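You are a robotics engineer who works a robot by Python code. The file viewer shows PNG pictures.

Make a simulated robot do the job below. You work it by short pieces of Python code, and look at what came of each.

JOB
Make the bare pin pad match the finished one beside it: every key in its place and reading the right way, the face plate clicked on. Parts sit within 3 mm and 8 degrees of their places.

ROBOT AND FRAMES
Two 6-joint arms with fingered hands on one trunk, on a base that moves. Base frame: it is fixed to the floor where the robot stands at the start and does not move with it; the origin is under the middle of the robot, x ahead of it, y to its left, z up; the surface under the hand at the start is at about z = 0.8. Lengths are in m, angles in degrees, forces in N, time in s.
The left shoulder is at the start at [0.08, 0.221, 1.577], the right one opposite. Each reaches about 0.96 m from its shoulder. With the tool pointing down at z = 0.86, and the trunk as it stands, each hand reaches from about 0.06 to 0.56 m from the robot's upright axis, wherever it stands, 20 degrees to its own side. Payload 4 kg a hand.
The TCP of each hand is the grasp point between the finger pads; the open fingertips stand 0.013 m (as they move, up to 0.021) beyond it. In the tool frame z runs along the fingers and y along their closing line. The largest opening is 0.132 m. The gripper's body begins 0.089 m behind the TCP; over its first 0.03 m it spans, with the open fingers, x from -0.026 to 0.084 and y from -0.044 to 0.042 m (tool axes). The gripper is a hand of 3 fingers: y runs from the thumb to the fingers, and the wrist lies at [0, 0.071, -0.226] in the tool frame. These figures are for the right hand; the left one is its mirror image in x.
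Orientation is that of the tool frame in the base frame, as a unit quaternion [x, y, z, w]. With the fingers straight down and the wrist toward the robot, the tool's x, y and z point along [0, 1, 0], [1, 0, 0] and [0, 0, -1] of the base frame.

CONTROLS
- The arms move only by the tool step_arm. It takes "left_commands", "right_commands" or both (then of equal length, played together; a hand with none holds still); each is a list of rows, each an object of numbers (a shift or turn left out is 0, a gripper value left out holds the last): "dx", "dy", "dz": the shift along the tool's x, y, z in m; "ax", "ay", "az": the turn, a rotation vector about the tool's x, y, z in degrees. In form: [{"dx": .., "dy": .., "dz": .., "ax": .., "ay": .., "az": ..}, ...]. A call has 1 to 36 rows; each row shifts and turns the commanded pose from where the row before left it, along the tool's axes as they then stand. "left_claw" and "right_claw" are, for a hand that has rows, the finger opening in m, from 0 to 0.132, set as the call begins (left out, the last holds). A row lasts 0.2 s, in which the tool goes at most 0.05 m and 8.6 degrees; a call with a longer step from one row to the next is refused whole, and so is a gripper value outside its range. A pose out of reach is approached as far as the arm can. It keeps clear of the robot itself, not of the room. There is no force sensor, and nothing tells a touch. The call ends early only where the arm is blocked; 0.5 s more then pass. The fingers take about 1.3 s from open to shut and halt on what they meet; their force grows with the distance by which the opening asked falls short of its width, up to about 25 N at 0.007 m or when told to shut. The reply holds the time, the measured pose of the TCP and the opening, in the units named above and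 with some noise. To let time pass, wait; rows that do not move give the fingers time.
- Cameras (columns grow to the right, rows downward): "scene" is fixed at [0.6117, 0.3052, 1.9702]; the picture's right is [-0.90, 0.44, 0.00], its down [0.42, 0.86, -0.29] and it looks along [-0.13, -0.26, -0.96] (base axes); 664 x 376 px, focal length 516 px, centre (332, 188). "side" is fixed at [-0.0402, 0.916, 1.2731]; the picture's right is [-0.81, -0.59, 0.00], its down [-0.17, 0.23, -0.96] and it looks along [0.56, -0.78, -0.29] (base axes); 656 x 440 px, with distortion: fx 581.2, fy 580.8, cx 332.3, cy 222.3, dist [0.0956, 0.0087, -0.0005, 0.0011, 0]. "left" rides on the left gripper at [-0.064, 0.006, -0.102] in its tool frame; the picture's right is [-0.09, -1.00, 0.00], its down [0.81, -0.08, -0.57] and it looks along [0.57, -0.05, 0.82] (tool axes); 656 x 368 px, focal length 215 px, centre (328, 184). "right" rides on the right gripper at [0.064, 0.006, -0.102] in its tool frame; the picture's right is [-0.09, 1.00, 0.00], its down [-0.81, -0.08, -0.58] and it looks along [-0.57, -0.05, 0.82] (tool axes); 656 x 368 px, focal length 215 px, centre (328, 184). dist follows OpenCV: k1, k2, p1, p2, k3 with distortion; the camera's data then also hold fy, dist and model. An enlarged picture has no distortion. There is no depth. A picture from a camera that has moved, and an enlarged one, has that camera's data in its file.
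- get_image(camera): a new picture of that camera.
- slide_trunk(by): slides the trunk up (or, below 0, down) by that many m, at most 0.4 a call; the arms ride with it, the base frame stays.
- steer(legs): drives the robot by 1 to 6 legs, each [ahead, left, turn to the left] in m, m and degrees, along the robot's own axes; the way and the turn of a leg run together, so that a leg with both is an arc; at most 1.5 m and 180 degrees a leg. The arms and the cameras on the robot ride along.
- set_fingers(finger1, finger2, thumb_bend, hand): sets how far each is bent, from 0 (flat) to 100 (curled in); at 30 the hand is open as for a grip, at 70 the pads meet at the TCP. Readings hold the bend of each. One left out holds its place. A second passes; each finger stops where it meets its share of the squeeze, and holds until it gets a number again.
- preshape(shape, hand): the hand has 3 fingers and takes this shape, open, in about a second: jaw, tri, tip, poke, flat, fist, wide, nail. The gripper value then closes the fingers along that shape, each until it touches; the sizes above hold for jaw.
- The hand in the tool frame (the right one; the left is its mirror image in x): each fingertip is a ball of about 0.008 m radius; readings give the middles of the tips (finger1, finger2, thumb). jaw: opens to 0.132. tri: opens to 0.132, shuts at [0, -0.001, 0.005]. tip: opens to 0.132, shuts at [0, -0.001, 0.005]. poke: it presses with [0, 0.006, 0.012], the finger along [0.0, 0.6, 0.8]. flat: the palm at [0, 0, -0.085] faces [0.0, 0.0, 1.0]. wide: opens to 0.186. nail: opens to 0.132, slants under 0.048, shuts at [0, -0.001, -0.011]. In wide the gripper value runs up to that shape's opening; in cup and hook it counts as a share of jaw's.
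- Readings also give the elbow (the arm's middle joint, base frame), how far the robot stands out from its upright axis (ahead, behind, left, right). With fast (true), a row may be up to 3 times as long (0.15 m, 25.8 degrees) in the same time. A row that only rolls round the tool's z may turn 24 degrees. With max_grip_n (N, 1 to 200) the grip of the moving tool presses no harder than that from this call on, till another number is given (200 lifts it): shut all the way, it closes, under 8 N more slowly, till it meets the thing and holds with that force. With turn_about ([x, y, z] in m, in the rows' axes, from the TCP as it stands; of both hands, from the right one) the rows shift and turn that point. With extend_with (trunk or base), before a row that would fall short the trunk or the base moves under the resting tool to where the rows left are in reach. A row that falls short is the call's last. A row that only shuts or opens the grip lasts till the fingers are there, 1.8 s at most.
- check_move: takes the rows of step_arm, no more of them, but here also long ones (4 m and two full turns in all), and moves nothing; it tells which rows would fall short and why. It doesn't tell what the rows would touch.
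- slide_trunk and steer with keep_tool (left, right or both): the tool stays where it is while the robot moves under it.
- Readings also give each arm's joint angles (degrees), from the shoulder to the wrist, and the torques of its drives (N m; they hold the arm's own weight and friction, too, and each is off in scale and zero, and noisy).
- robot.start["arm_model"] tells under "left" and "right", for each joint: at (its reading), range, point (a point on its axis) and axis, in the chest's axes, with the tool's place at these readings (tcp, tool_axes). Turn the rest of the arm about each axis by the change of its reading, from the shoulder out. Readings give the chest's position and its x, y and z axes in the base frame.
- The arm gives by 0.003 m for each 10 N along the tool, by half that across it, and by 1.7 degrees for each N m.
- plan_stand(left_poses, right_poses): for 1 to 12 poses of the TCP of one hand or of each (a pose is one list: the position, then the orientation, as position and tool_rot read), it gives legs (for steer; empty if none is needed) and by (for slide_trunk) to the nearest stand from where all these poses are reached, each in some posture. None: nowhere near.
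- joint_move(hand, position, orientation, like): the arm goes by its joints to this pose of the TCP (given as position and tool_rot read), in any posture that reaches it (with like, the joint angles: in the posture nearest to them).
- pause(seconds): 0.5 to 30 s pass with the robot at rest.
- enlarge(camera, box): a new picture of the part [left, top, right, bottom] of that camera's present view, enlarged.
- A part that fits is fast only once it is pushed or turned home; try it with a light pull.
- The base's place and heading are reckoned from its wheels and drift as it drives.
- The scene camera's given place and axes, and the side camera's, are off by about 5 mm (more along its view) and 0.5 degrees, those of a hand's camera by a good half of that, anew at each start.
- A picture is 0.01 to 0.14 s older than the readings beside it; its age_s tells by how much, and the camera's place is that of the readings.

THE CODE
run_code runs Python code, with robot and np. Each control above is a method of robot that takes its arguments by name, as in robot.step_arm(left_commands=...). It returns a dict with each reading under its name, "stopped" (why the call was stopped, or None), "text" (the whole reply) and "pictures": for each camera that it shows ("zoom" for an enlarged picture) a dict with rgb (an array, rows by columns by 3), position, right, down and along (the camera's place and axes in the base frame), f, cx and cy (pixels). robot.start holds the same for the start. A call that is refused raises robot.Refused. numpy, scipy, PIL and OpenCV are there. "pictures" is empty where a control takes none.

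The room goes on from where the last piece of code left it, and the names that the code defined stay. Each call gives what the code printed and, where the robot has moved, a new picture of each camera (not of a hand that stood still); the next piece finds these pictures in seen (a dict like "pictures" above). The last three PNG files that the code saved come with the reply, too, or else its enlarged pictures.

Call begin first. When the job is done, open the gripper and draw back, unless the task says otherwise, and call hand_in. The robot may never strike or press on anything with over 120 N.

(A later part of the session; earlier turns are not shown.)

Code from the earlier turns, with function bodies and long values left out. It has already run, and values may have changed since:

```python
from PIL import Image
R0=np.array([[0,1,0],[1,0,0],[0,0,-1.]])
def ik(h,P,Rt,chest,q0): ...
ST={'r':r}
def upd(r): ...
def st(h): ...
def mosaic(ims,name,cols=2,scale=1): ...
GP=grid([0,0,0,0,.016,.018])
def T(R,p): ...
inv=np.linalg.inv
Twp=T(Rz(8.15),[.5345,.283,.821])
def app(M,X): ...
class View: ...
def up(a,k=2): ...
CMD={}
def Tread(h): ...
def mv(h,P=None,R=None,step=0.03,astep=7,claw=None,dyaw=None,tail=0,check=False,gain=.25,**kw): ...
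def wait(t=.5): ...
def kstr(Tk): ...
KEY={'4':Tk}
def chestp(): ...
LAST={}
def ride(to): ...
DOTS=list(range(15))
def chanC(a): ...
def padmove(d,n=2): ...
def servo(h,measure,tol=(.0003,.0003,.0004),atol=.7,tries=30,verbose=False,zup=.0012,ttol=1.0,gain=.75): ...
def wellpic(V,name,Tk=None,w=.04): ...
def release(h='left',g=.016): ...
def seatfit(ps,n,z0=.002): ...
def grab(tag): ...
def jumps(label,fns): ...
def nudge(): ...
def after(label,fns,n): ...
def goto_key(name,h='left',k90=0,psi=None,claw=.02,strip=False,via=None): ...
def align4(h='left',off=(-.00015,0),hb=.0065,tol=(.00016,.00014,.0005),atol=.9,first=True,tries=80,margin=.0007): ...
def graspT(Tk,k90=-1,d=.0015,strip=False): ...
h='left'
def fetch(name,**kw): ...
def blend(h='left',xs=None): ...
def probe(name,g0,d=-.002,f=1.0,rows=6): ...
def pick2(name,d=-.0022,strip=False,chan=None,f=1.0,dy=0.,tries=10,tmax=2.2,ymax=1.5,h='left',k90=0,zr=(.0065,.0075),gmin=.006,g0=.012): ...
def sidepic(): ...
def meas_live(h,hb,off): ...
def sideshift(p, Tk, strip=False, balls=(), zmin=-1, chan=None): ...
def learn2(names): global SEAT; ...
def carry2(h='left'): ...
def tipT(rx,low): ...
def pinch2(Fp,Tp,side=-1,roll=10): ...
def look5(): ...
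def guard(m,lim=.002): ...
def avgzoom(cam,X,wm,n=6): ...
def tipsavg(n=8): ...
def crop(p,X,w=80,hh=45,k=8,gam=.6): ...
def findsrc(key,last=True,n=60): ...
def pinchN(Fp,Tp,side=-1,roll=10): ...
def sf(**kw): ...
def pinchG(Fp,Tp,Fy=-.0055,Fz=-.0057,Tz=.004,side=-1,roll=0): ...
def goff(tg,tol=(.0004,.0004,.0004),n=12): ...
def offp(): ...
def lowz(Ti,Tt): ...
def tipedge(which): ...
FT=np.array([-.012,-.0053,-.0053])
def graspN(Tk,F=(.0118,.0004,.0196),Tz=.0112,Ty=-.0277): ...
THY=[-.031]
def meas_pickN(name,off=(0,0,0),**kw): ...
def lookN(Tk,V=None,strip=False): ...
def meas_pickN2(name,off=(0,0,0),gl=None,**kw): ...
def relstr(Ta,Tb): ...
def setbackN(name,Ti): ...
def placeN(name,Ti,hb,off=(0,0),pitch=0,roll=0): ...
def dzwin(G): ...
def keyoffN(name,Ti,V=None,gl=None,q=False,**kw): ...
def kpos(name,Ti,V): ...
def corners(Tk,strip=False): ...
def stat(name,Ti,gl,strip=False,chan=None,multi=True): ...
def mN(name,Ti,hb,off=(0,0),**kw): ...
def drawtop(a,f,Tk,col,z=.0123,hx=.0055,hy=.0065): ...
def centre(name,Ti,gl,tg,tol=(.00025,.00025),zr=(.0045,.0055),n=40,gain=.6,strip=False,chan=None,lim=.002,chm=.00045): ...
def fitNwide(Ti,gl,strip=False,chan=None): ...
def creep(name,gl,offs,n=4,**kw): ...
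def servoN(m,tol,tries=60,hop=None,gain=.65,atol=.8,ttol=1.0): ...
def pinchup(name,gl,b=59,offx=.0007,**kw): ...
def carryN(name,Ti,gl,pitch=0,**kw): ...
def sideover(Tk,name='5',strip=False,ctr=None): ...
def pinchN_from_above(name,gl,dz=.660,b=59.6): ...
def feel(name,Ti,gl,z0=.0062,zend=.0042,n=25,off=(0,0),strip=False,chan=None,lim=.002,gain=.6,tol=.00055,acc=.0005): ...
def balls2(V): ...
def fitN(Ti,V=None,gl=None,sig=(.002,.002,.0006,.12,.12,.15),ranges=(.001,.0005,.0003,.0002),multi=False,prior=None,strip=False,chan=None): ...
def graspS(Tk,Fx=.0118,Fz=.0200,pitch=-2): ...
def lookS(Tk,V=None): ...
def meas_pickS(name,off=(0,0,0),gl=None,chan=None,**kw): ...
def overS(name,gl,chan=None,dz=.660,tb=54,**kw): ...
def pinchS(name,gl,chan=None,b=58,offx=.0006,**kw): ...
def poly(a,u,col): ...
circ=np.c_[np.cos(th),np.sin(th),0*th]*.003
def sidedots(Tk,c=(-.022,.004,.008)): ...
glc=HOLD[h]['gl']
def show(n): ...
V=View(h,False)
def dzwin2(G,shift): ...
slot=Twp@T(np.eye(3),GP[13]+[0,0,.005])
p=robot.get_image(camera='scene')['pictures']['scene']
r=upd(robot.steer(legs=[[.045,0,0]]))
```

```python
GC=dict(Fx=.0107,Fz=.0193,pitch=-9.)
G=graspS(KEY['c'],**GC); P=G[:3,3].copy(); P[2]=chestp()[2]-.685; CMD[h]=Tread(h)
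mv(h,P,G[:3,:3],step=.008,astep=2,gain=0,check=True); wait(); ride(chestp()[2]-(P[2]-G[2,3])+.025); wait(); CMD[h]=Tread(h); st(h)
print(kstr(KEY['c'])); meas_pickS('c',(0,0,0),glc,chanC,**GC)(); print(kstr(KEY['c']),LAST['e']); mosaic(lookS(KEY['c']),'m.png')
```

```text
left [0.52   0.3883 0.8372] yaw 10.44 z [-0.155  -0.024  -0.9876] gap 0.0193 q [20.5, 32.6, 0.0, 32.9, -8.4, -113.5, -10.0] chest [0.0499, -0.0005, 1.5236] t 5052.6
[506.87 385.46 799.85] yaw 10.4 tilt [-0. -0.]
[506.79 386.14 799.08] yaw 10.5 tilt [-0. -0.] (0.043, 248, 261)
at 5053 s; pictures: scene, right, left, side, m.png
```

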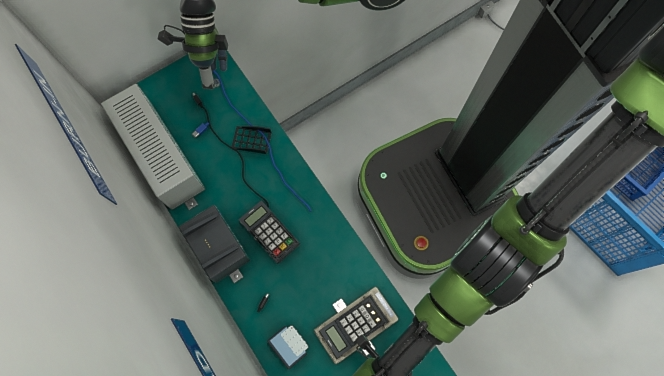

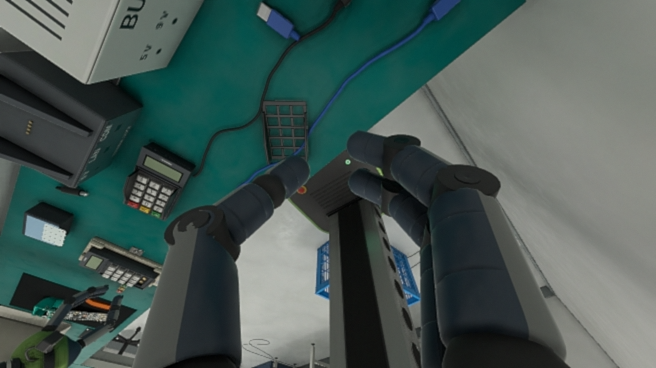

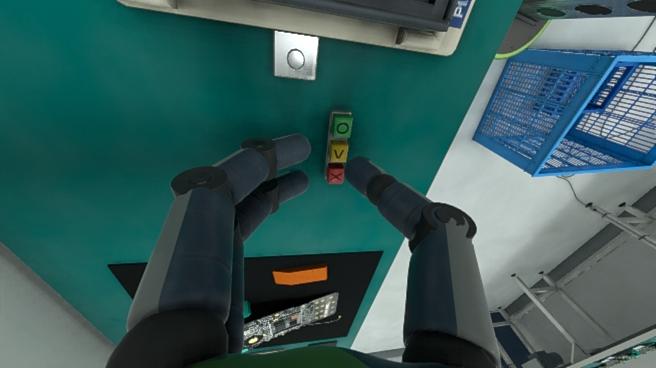

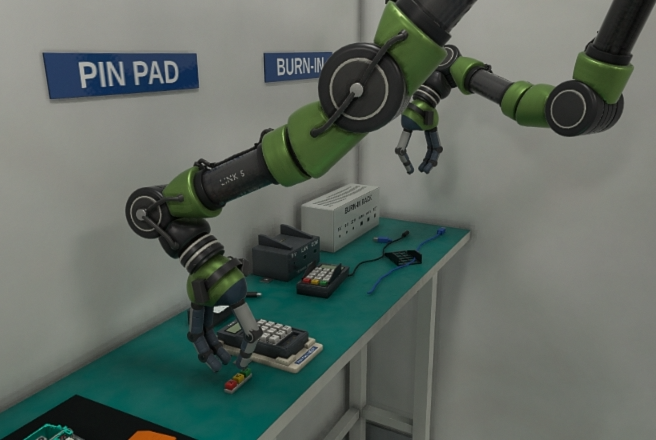

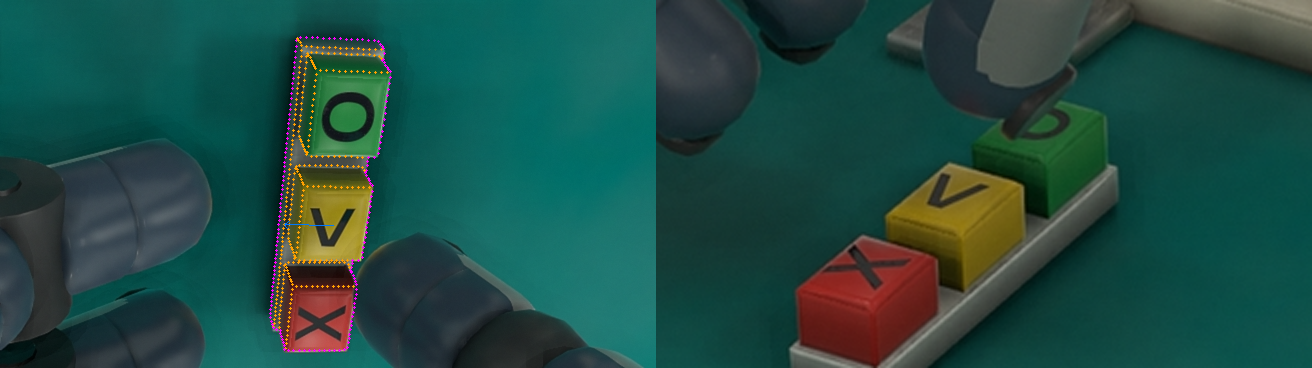

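```python
GC=dict(Fx=.0117,Fz=.0185,pitch=-10.5)
KEY['c'][2,3]=.7998
print(dzwin(graspS(KEY['c'],**GC)))
overS('c',glc,chan=chanC,dz=.680,**GC)
```

```text
(np.float64(0.675), np.float64(0.68))
True
True [ 13.28 -12.23  18.67] [507.44 386.01 800.08] yaw 10.5 tilt [-0. -0.] (0.055, 361, 387)
left [0.5253 0.3883 0.813 ] yaw 10.75 z [-0.1819 -0.0355 -0.9827] gap 0.019 q [20.5, 38.0, 0.0, 22.5, -7.8, -110.3, -9.0] chest [0.049, 0.0002, 1.4966] t 5072.7
at 5073 s; pictures: scene, right, left, side, a.png, m.png
```

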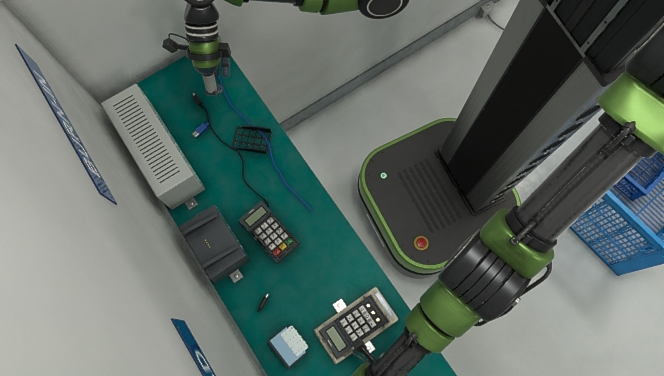

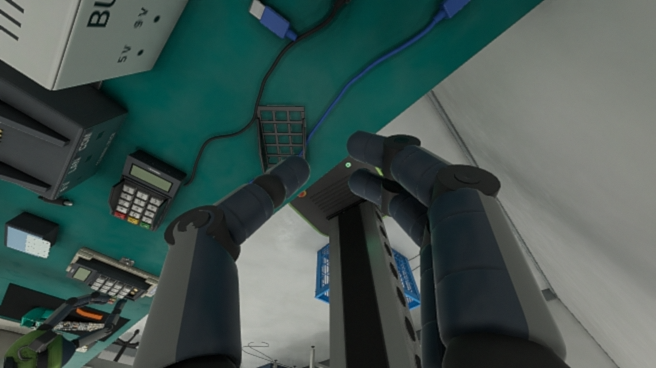

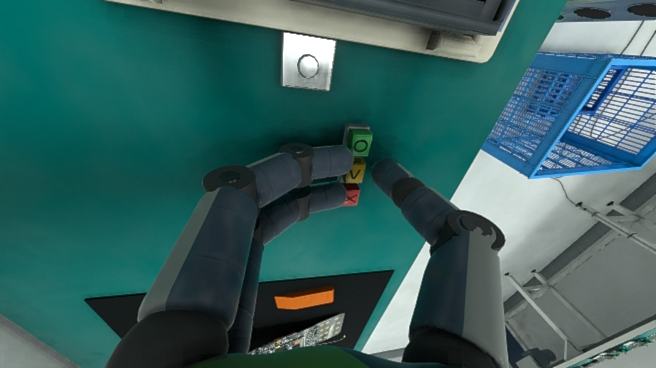

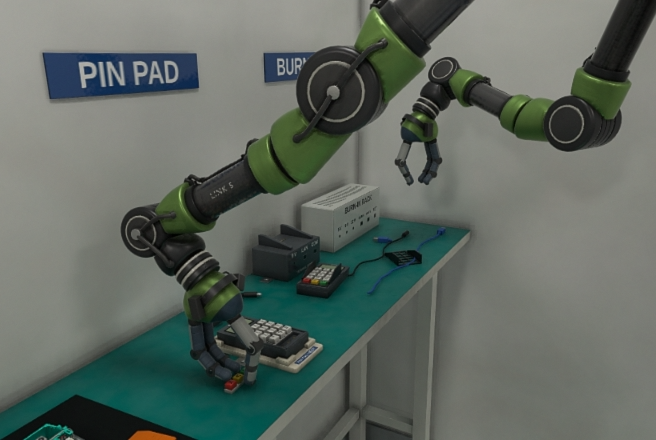

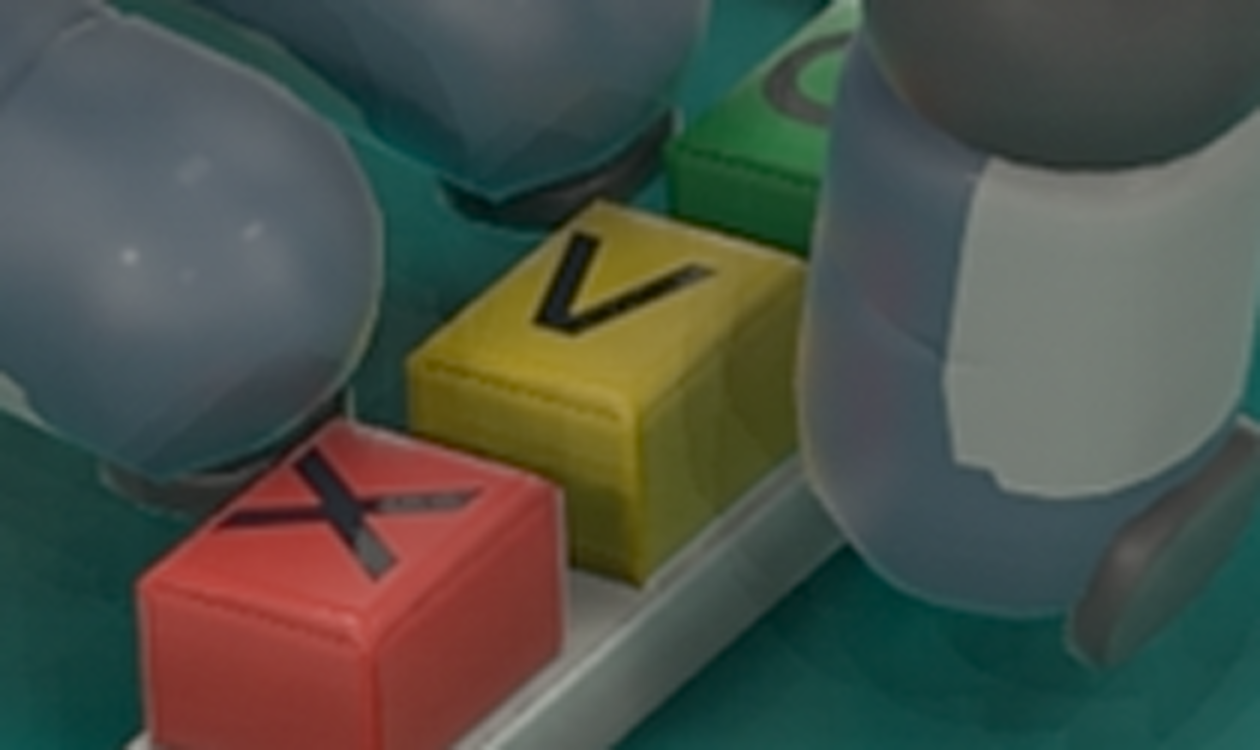

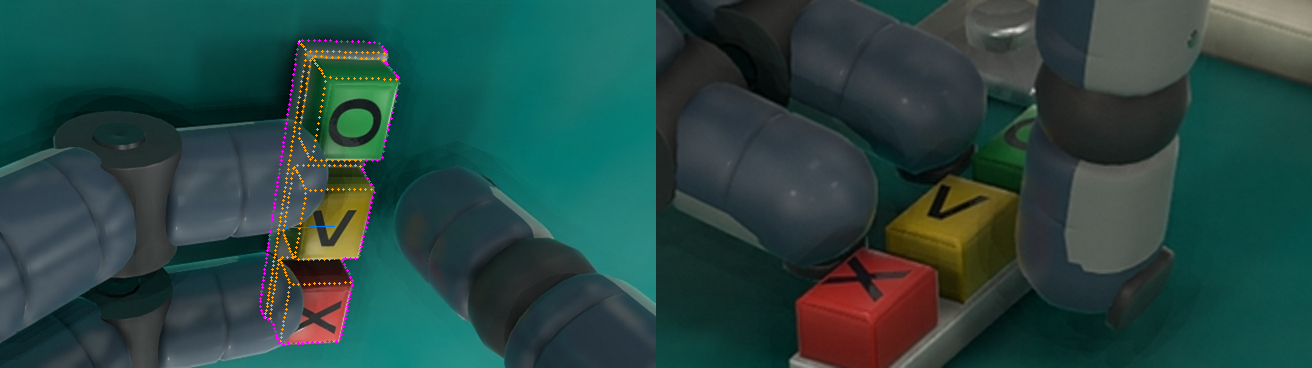

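```python
Ti0,TiN=pinchS('c',glc,chanC,b=59,offx=.0006,**GC)
print(ST['r']['left_fingertips'],ST['r']['left_bend'])
print('thumb in key frame',np.round(app(inv(TiN),np.array(ST['r']['left_fingertips'][2]))*1000,1))
```

```text
before [ 12.47 -12.39  18.35] (0.054, 350, 376)
held top [ 1.03 -0.14 -0.87] bot [ 0.3   0.31 -0.84] rot [2.1 3.4 0.6] (0.035, 325, 333) fingers in key frame [[10.9, -12.1, 20.3], [11.2, 11.9, 19.5]]
[505.27 386.26 802.91] yaw 11.5 tilt [ 3.7 -1.4]
[[-0.0122, -0.0053, -0.0033], [0.0119, -0.0053, -0.0047], [-0.0003, -0.0273, 0.0044]] [77.0, 78.0, 60.0]
thumb in key frame [-12.   -0.3  13.1]
at 5090 s; pictures: scene, left, side, m.png, a.png
```

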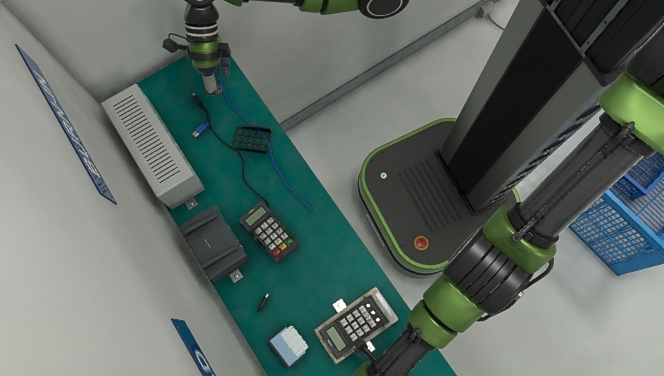

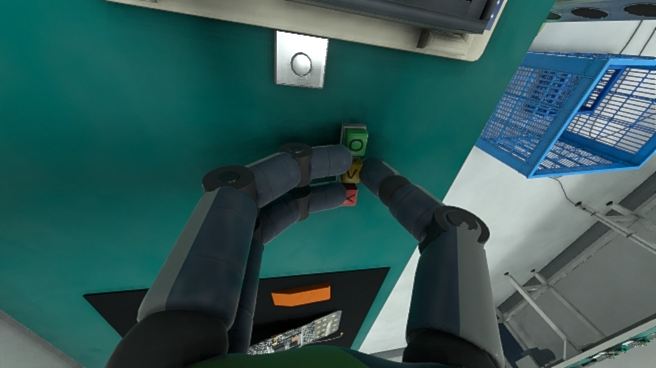

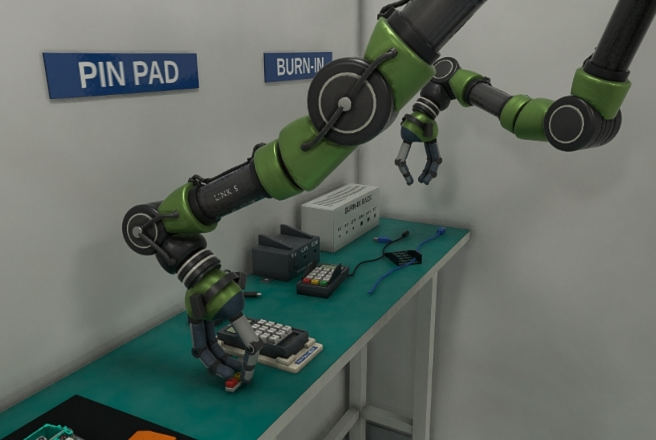

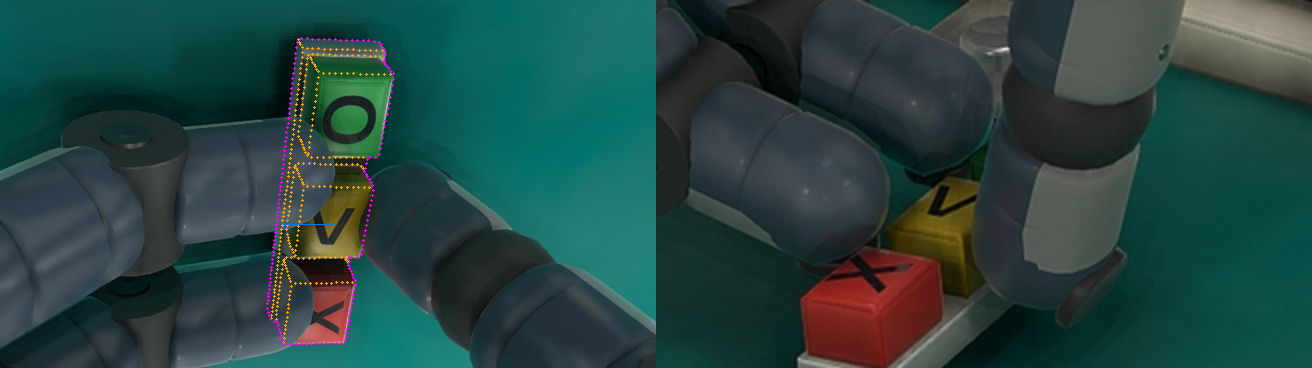

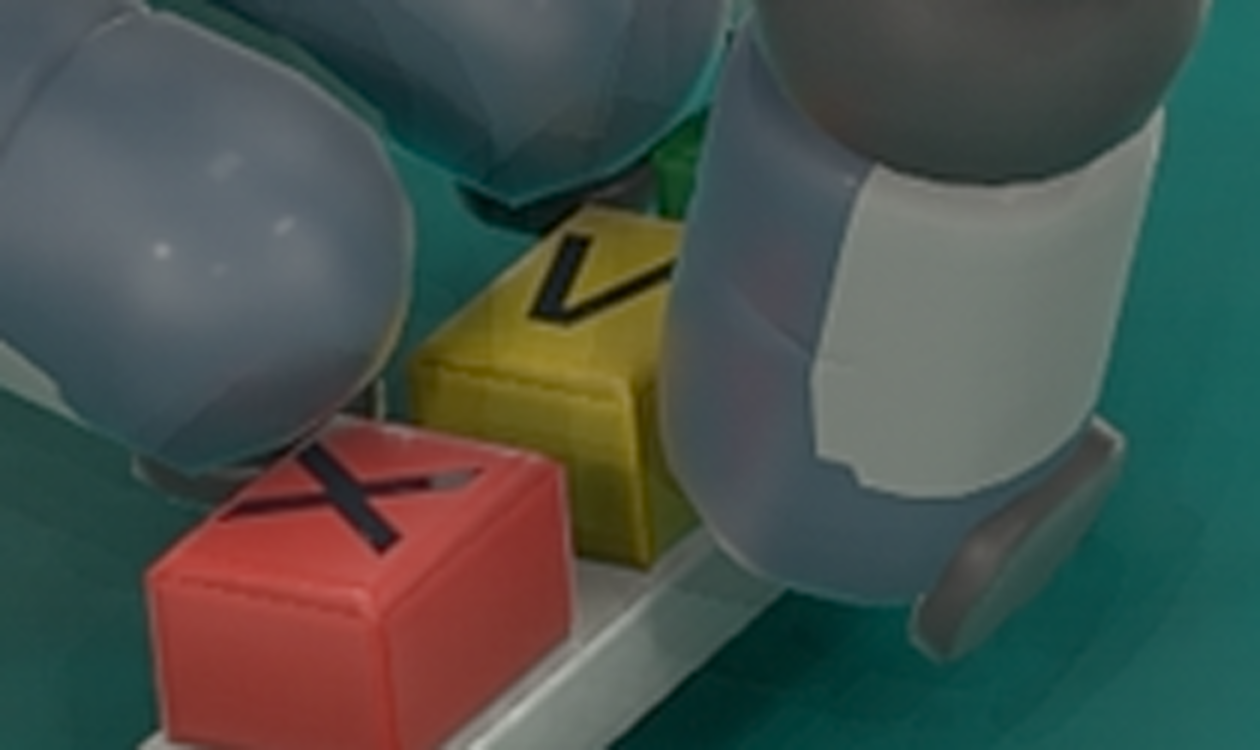

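```python
carryN('c',TiN,glc,pitch=2.5,strip=True,chan=chanC)
Tk=keyoffN('c',TiN,gl=glc,strip=True,chan=chanC); print(ST['r']['left_fingertips'],ST['r']['left_bend'])
Tw=Twp@T(np.eye(3),GP[13])@Tk; mosaic(lookS(Tw,LAST['V']),'m.png'); sidedots(Tw,c=(-.032,.004,.008))
```

```text
window (np.float64(0.705), np.float64(0.715))
off well [-1.29  0.62 26.52] yaw 0.2 tilt [1.8 0.1] | in hand top [-0.02 -0.08  0.1 ] bot [ 0.14 -0.09  0.1 ] rot [-0.  -0.7  0. ] (0.026, 266, 334) (0, 13) 0.09
off well [-0.88  1.01 17.13] yaw 0.3 tilt [ 2.2 -0.2] | in hand top [ 0.03 -0.08  0.12] bot [ 0.1  -0.08  0.12] rot [ 0.  -0.3  0.1] (0.034, 318, 333) (0, 9) 0.12
True
True
left [0.5176 0.2796 0.8416] yaw 7.17 z [-0.1577 -0.0525 -0.9861] gap 0.012 q [9.1, 29.8, 0.0, 31.9, -0.1, -111.1, -2.6] chest [0.0493, 0.0001, 1.5565] t 5101.9
off well [ 0.25 -0.    8.18] yaw 0.3 tilt [ 2.2 -0.3] | in hand top [ 0.02 -0.03  0.03] bot [ 0.05 -0.02  0.03] rot [ 0.1 -0.2  0.1] (0.036, 322, 333) (0, 8) 0.08
[[-0.0122, -0.0053, -0.0033], [0.0119, -0.0053, -0.0047], [-0.0003, -0.0273, 0.0044]] [77.0, 78.0, 60.0]
at 5102 s; pictures: scene, right, left, side, m.png, a.png
```

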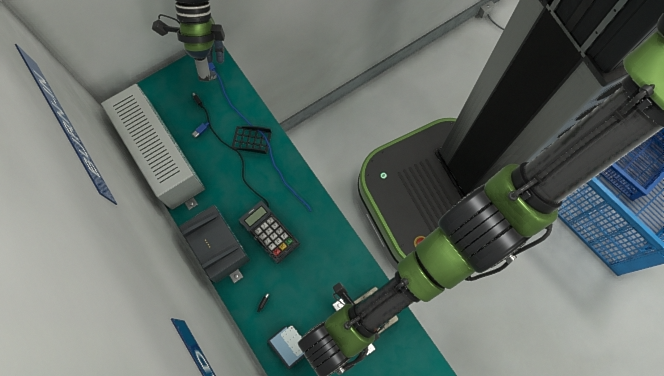

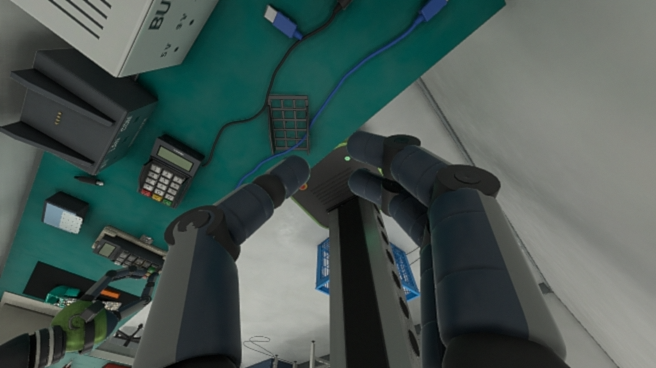

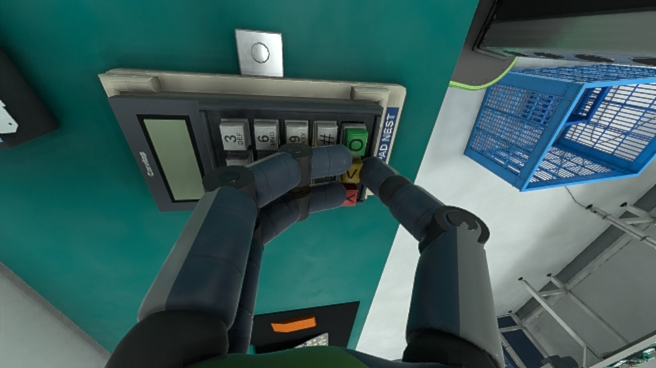

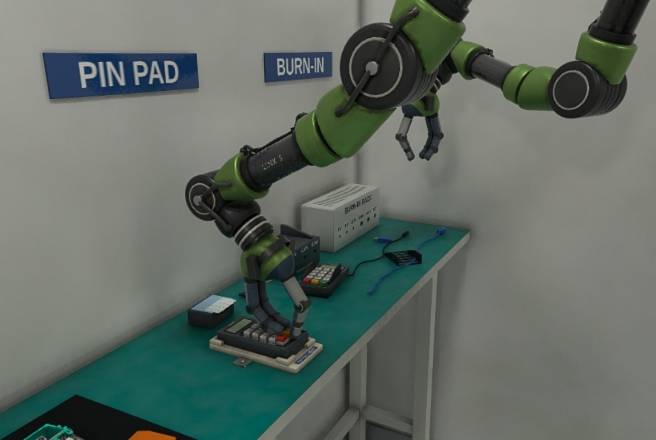

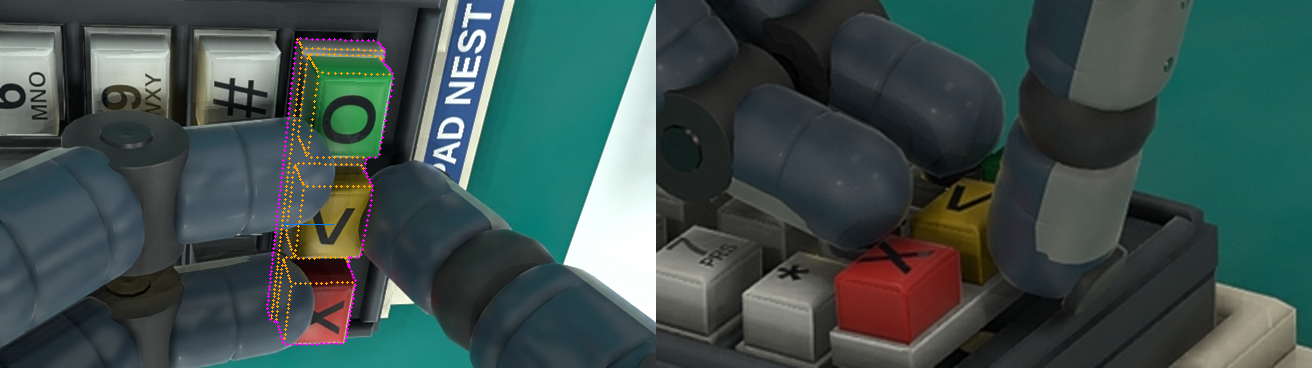

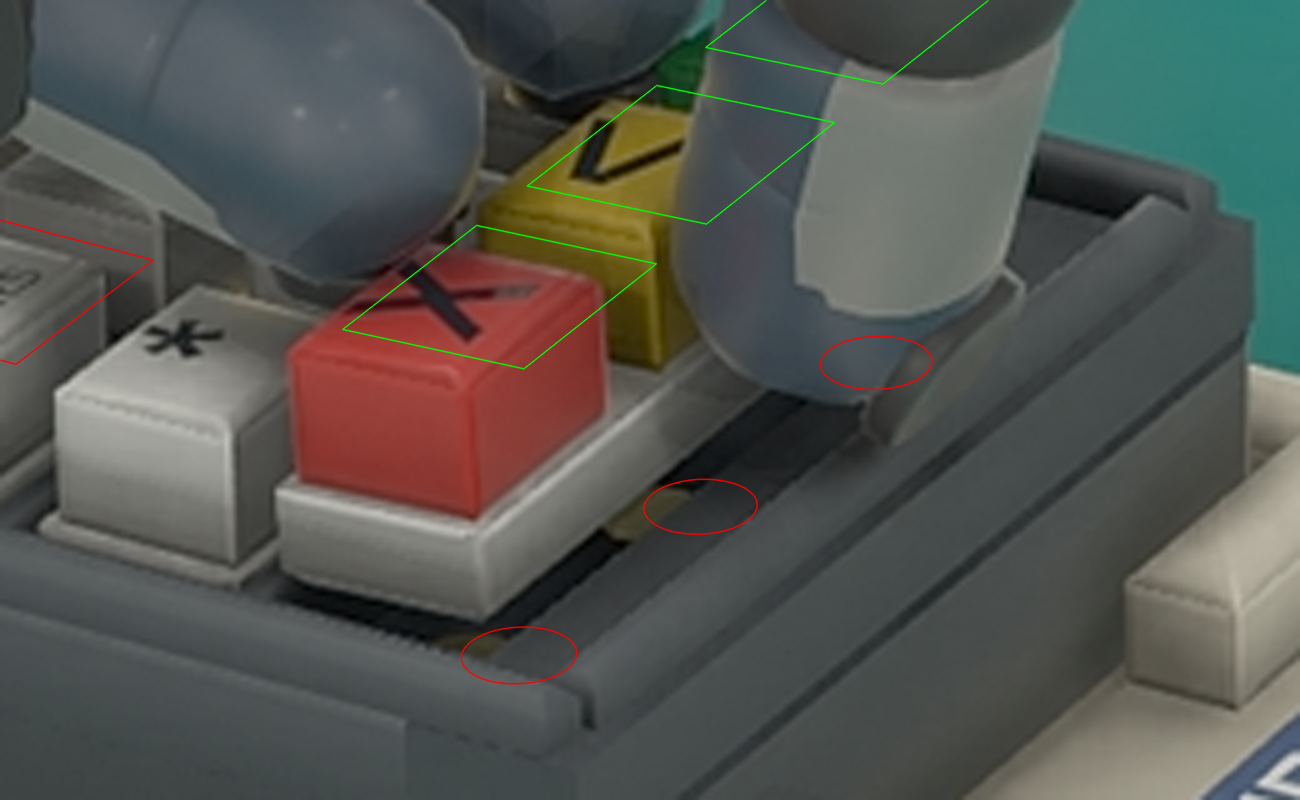

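```python
TiN=LAST['Ti'].copy()
res=feel('c',TiN,glc,z0=.0068,zend=.0048,off=(-.0003,-.0003),strip=True,chan=chanC,n=25,lim=.0016); print(res)
Tk=keyoffN('c',LAST['Ti'],gl=glc,strip=True,chan=chanC); print(ST['r']['left_fingertips'],ST['r']['left_bend'])
Tw=Twp@T(np.eye(3),GP[13])@Tk; mosaic(lookS(Tw,LAST['V']),'m.png'); sidedots(Tw,c=(-.032,.004,.008))
```

```text
0 zt 6.8 hand [ 0.25 -0.01  8.17] ch 0.01 key [ 0.25 -0.    8.17] rot [0.3 2.2 0.3] cz [8.3 8.6 7.8 8.1] (322, 333)
1 zt 6.8 hand [ 0.42 -0.47  6.99] ch 0.29 key [ 0.66 -0.48  6.98] rot [0.3 1.  0.4] cz [6.9 7.2 6.7 7. ] (303, 333)
2 zt 6.5 hand [0.16 0.49 6.79] ch 0.08 key [0.09 0.49 6.79] rot [0.4 2.5 0.3] cz [6.9 7.2 6.3 6.7] (315, 330)
3 zt 6.2 hand [-0.6   0.61  6.57] ch 0.08 key [-0.56  0.63  6.57] rot [0.4 2.  0.3] cz [6.6 7.  6.2 6.5] (319, 332)
4 zt 5.9 hand [-0.59 -0.61  6.19] ch 1.35 key [-1.63 -0.19  6.3 ] rot [0.9 5.6 0.5] cz [6.5 7.3 5.3 6.1] (308, 329)
5 zt 5.9 hand [-0.23 -1.09  6.  ] ch 0.68 key [-0.54 -0.73  6.05] rot [1.1 2.4 0.6] cz [5.8 6.8 5.3 6.3] (322, 331)
6 zt 5.9 hand [-0.23 -1.11  5.99] ch 0.67 key [-0.53 -0.76  6.04] rot [1.1 2.3 0.6] cz [5.8 6.8 5.3 6.3] (322, 331)
7 zt 5.9 hand [-0.63 -1.1   6.21] ch 0.62 key [-0.69 -0.79  6.24] rot [1.2 1.5 0.6] cz [5.9 6.9 5.5 6.6] (322, 334)
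8 zt 5.9 hand [-0.86 -0.14  6.08] ch 1.80 key [-2.06  0.11  6.25] rot [ 0.6  8.6 -0.6] cz [6.9 7.5 5.  5.6] (300, 318)
moved
off well [-1.99  0.01  6.49] yaw -0.5 tilt [ 8.7 -0.7] | in hand top [ 0.06 -0.09  0.25] bot [ 0.03 -0.1   0.25] rot [-0.   0.1  0. ] (0.023, 311, 319) (0, 8) 0.09
[[-0.0125, -0.0052, -0.0045], [0.0123, -0.0039, -0.0049], [-0.0001, -0.0281, 0.0033]] [77.0, 78.0, 58.0]
at 5112 s; pictures: scene, side, m.png, a.png
```

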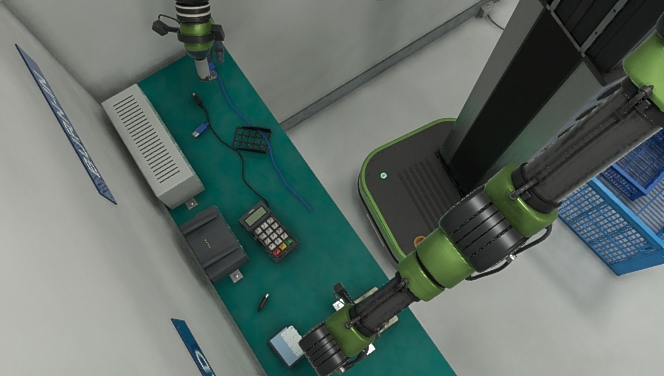

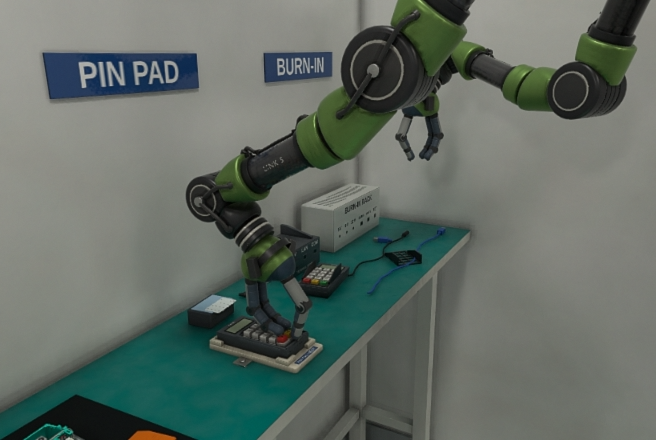

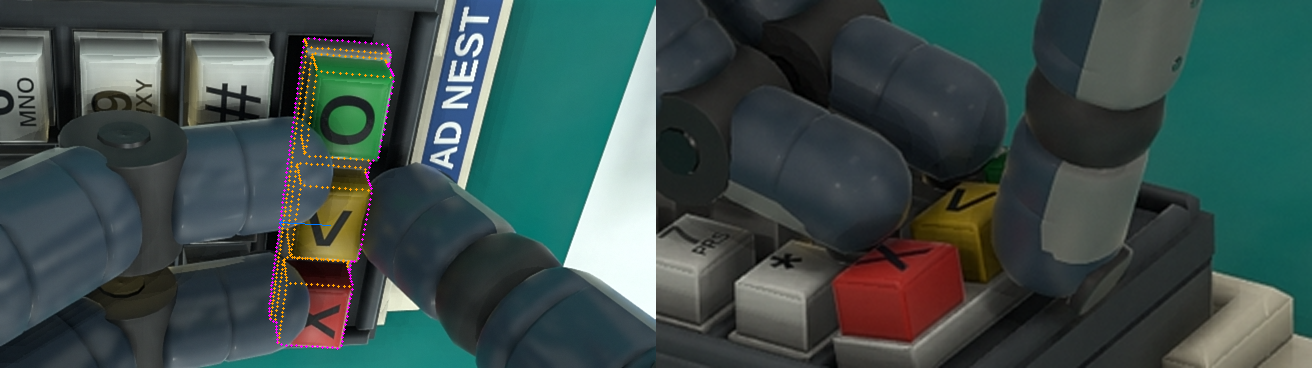

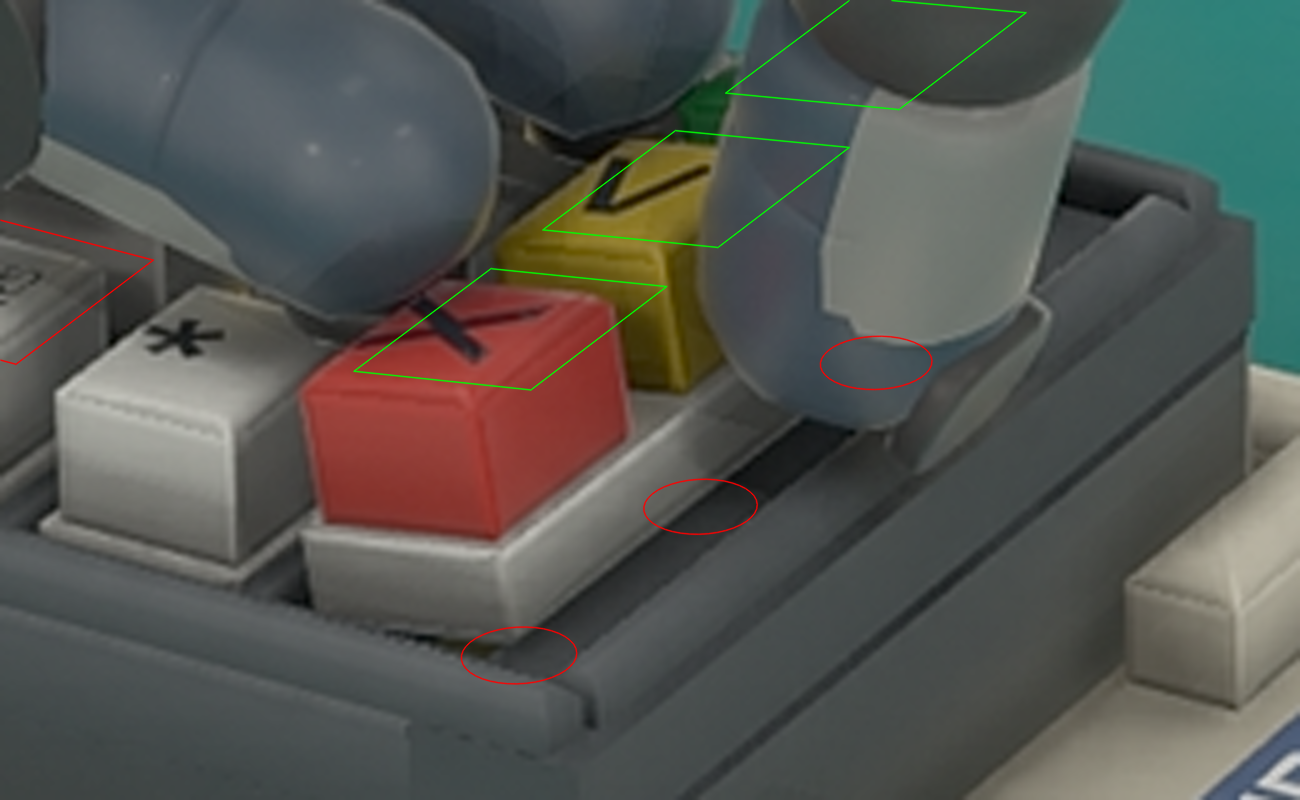

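```python
CMD[h]=Tread(h); padmove([.0006,0,.002],2)
TiN2=fitN(TiN,gl=glc,multi=True,strip=True,chan=chanC); Tk=keyoffN('c',TiN2,gl=glc,strip=True,chan=chanC); print(relstr(LAST['Ti'],TiN),ST['r']['left_fingertips'],ST['r']['left_bend'])
Tw=Twp@T(np.eye(3),GP[13])@Tk; mosaic(lookS(Tw,LAST['V']),'m.png')
def sideC(Tw,c=(-.036,.004,.008),o=(-43,6)):
    c=app(Twp,c); pS=avgzoom('side',c,.05,5); a,f0=crop(pS,c,260,160,5,.7); f=lambda P: f0(P)+np.array(o)
    for i in DOTS: poly(a,f(app(Twp,GP[i]+circ)),(255,0,0))
    for k in(-1,0,1): drawtop(a,f,Tw@T(np.eye(3),[0,k*.018,0]),(0,255,0))
    poly(a,f(corners(Tw,True)[[0,1,3,2]]),(0,255,0))
    drawtop(a,f,Twp@T(np.eye(3),GP[9]+[0,0,.00108]),(255,0,0))
    poly(a,f(app(Twp,np.array([[-.0444,-.03,.0095],[-.0444,.03,.0095],[-.0475,.03,.0095],[-.0475,-.03,.0095]]))),(0,255,255))
    poly(a,f(app(Twp,np.array([[-.039,-.026,.0056],[-.039,.026,.0056],[-.025,.026,.0056],[-.025,-.026,.0056]]))),(255,255,0))
    tc=app(LAST['V'].Tt,np.array(ST['r']['left_fingertips'][2])); poly(a,f(tc+.008*np.array([[np.cos(t)*.81,np.cos(t)*.59,np.sin(t)] for t in np.linspace(0,6.28,30)])),(255,0,255)); print('thumb in pad',np.round(app(inv(Twp),tc)*1000,1))
    Image.fromarray(a).save('a.png')
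sideC(Tw)
```

```text
off well [-2.23  0.53  8.38] yaw 0.2 tilt [ 7.6 -2.2] | in hand top [ 0.03 -0.03  0.09] bot [ 0.02 -0.04  0.09] rot [-0.   0.1  0. ] (0.02, 324, 331) (0, 8) 0.07
top [ 0.27 -0.05  0.69] bot [-0.9   0.37  0.75] rot [ 2.   5.5 -0.2] [[-0.0125, -0.0052, -0.0045], [0.012, -0.0045, -0.0059], [-0.0001, -0.0281, 0.0033]] [77.0, 78.0, 58.0]
thumb in pad [-45.5  -0.   22.3]
at 5114 s; pictures: scene, side, m.png, a.png
```

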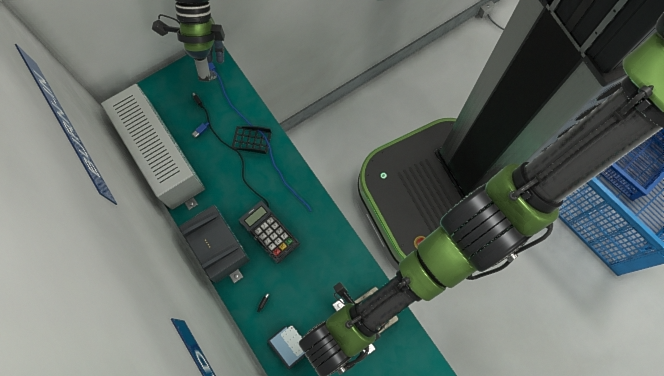

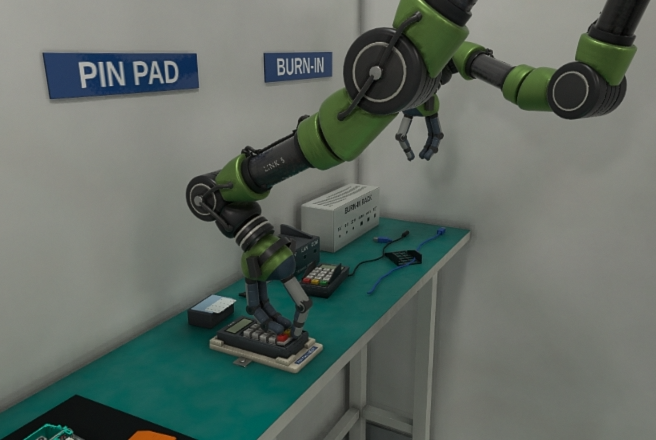

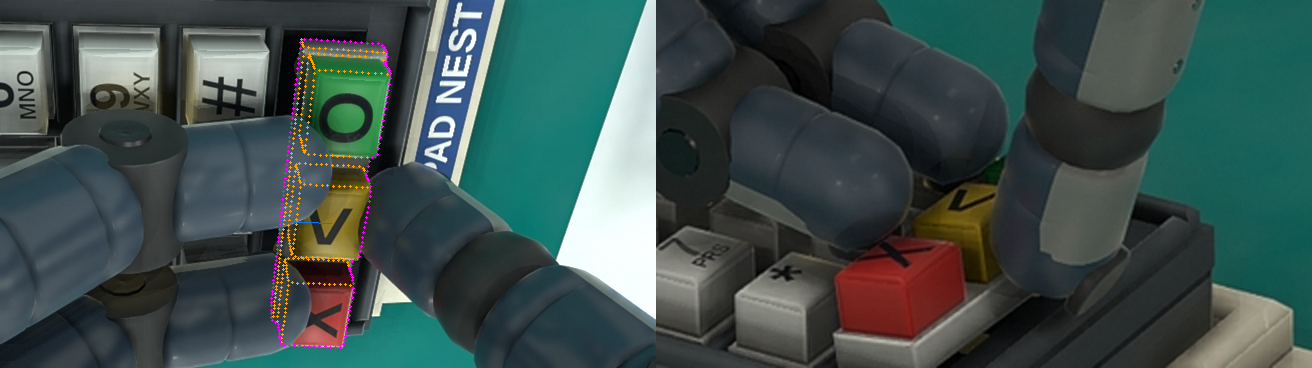

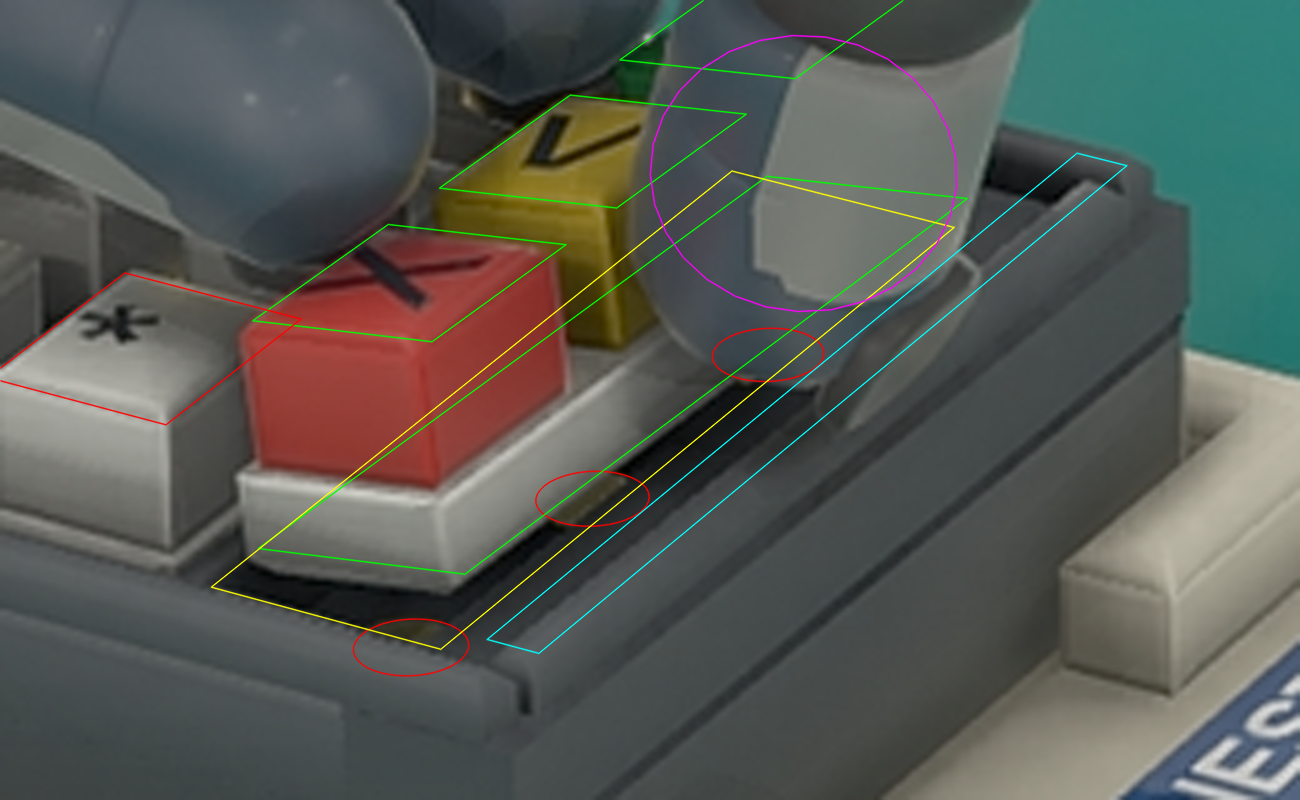

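```python
TiN=LAST['Ti'].copy()
print(servo(h,mN('c',TiN,.0088,off=(-.0004,-.0004),pitch=7.3),tol=(.0004,.0004,.0005),atol=.4,ttol=.5,tries=20)); st(h)
Tk=keyoffN('c',TiN,gl=glc,strip=True,chan=chanC); print(ST['r']['left_fingertips'],ST['r']['left_bend'])
Tw=Twp@T(np.eye(3),GP[13])@Tk; mosaic(lookS(Tw,LAST['V']),'m.png'); sideC(Tw)
```

```text
True
left [0.5186 0.2797 0.8427] yaw 6.84 z [-0.1497 -0.0884 -0.9848] gap 0.0119 q [10.0, 29.0, 0.0, 33.8, 0.7, -111.9, -4.4] chest [0.0492, 0.0001, 1.5542] t 5116.1
off well [-0.   -0.07  9.05] yaw -0.0 tilt [ 7.1 -0.1] | in hand top [ 0.01 -0.03  0.03] bot [ 0.05 -0.03  0.03] rot [-0.  -0.2  0. ] (0.023, 326, 331) (0, 8) 0.09
[[-0.0125, -0.0052, -0.0045], [0.012, -0.0045, -0.0059], [-0.0001, -0.0281, 0.0033]] [77.0, 78.0, 58.0]
thumb in pad [-43.4  -0.1  22.9]
at 5116 s; pictures: scene, side, m.png, a.png
```

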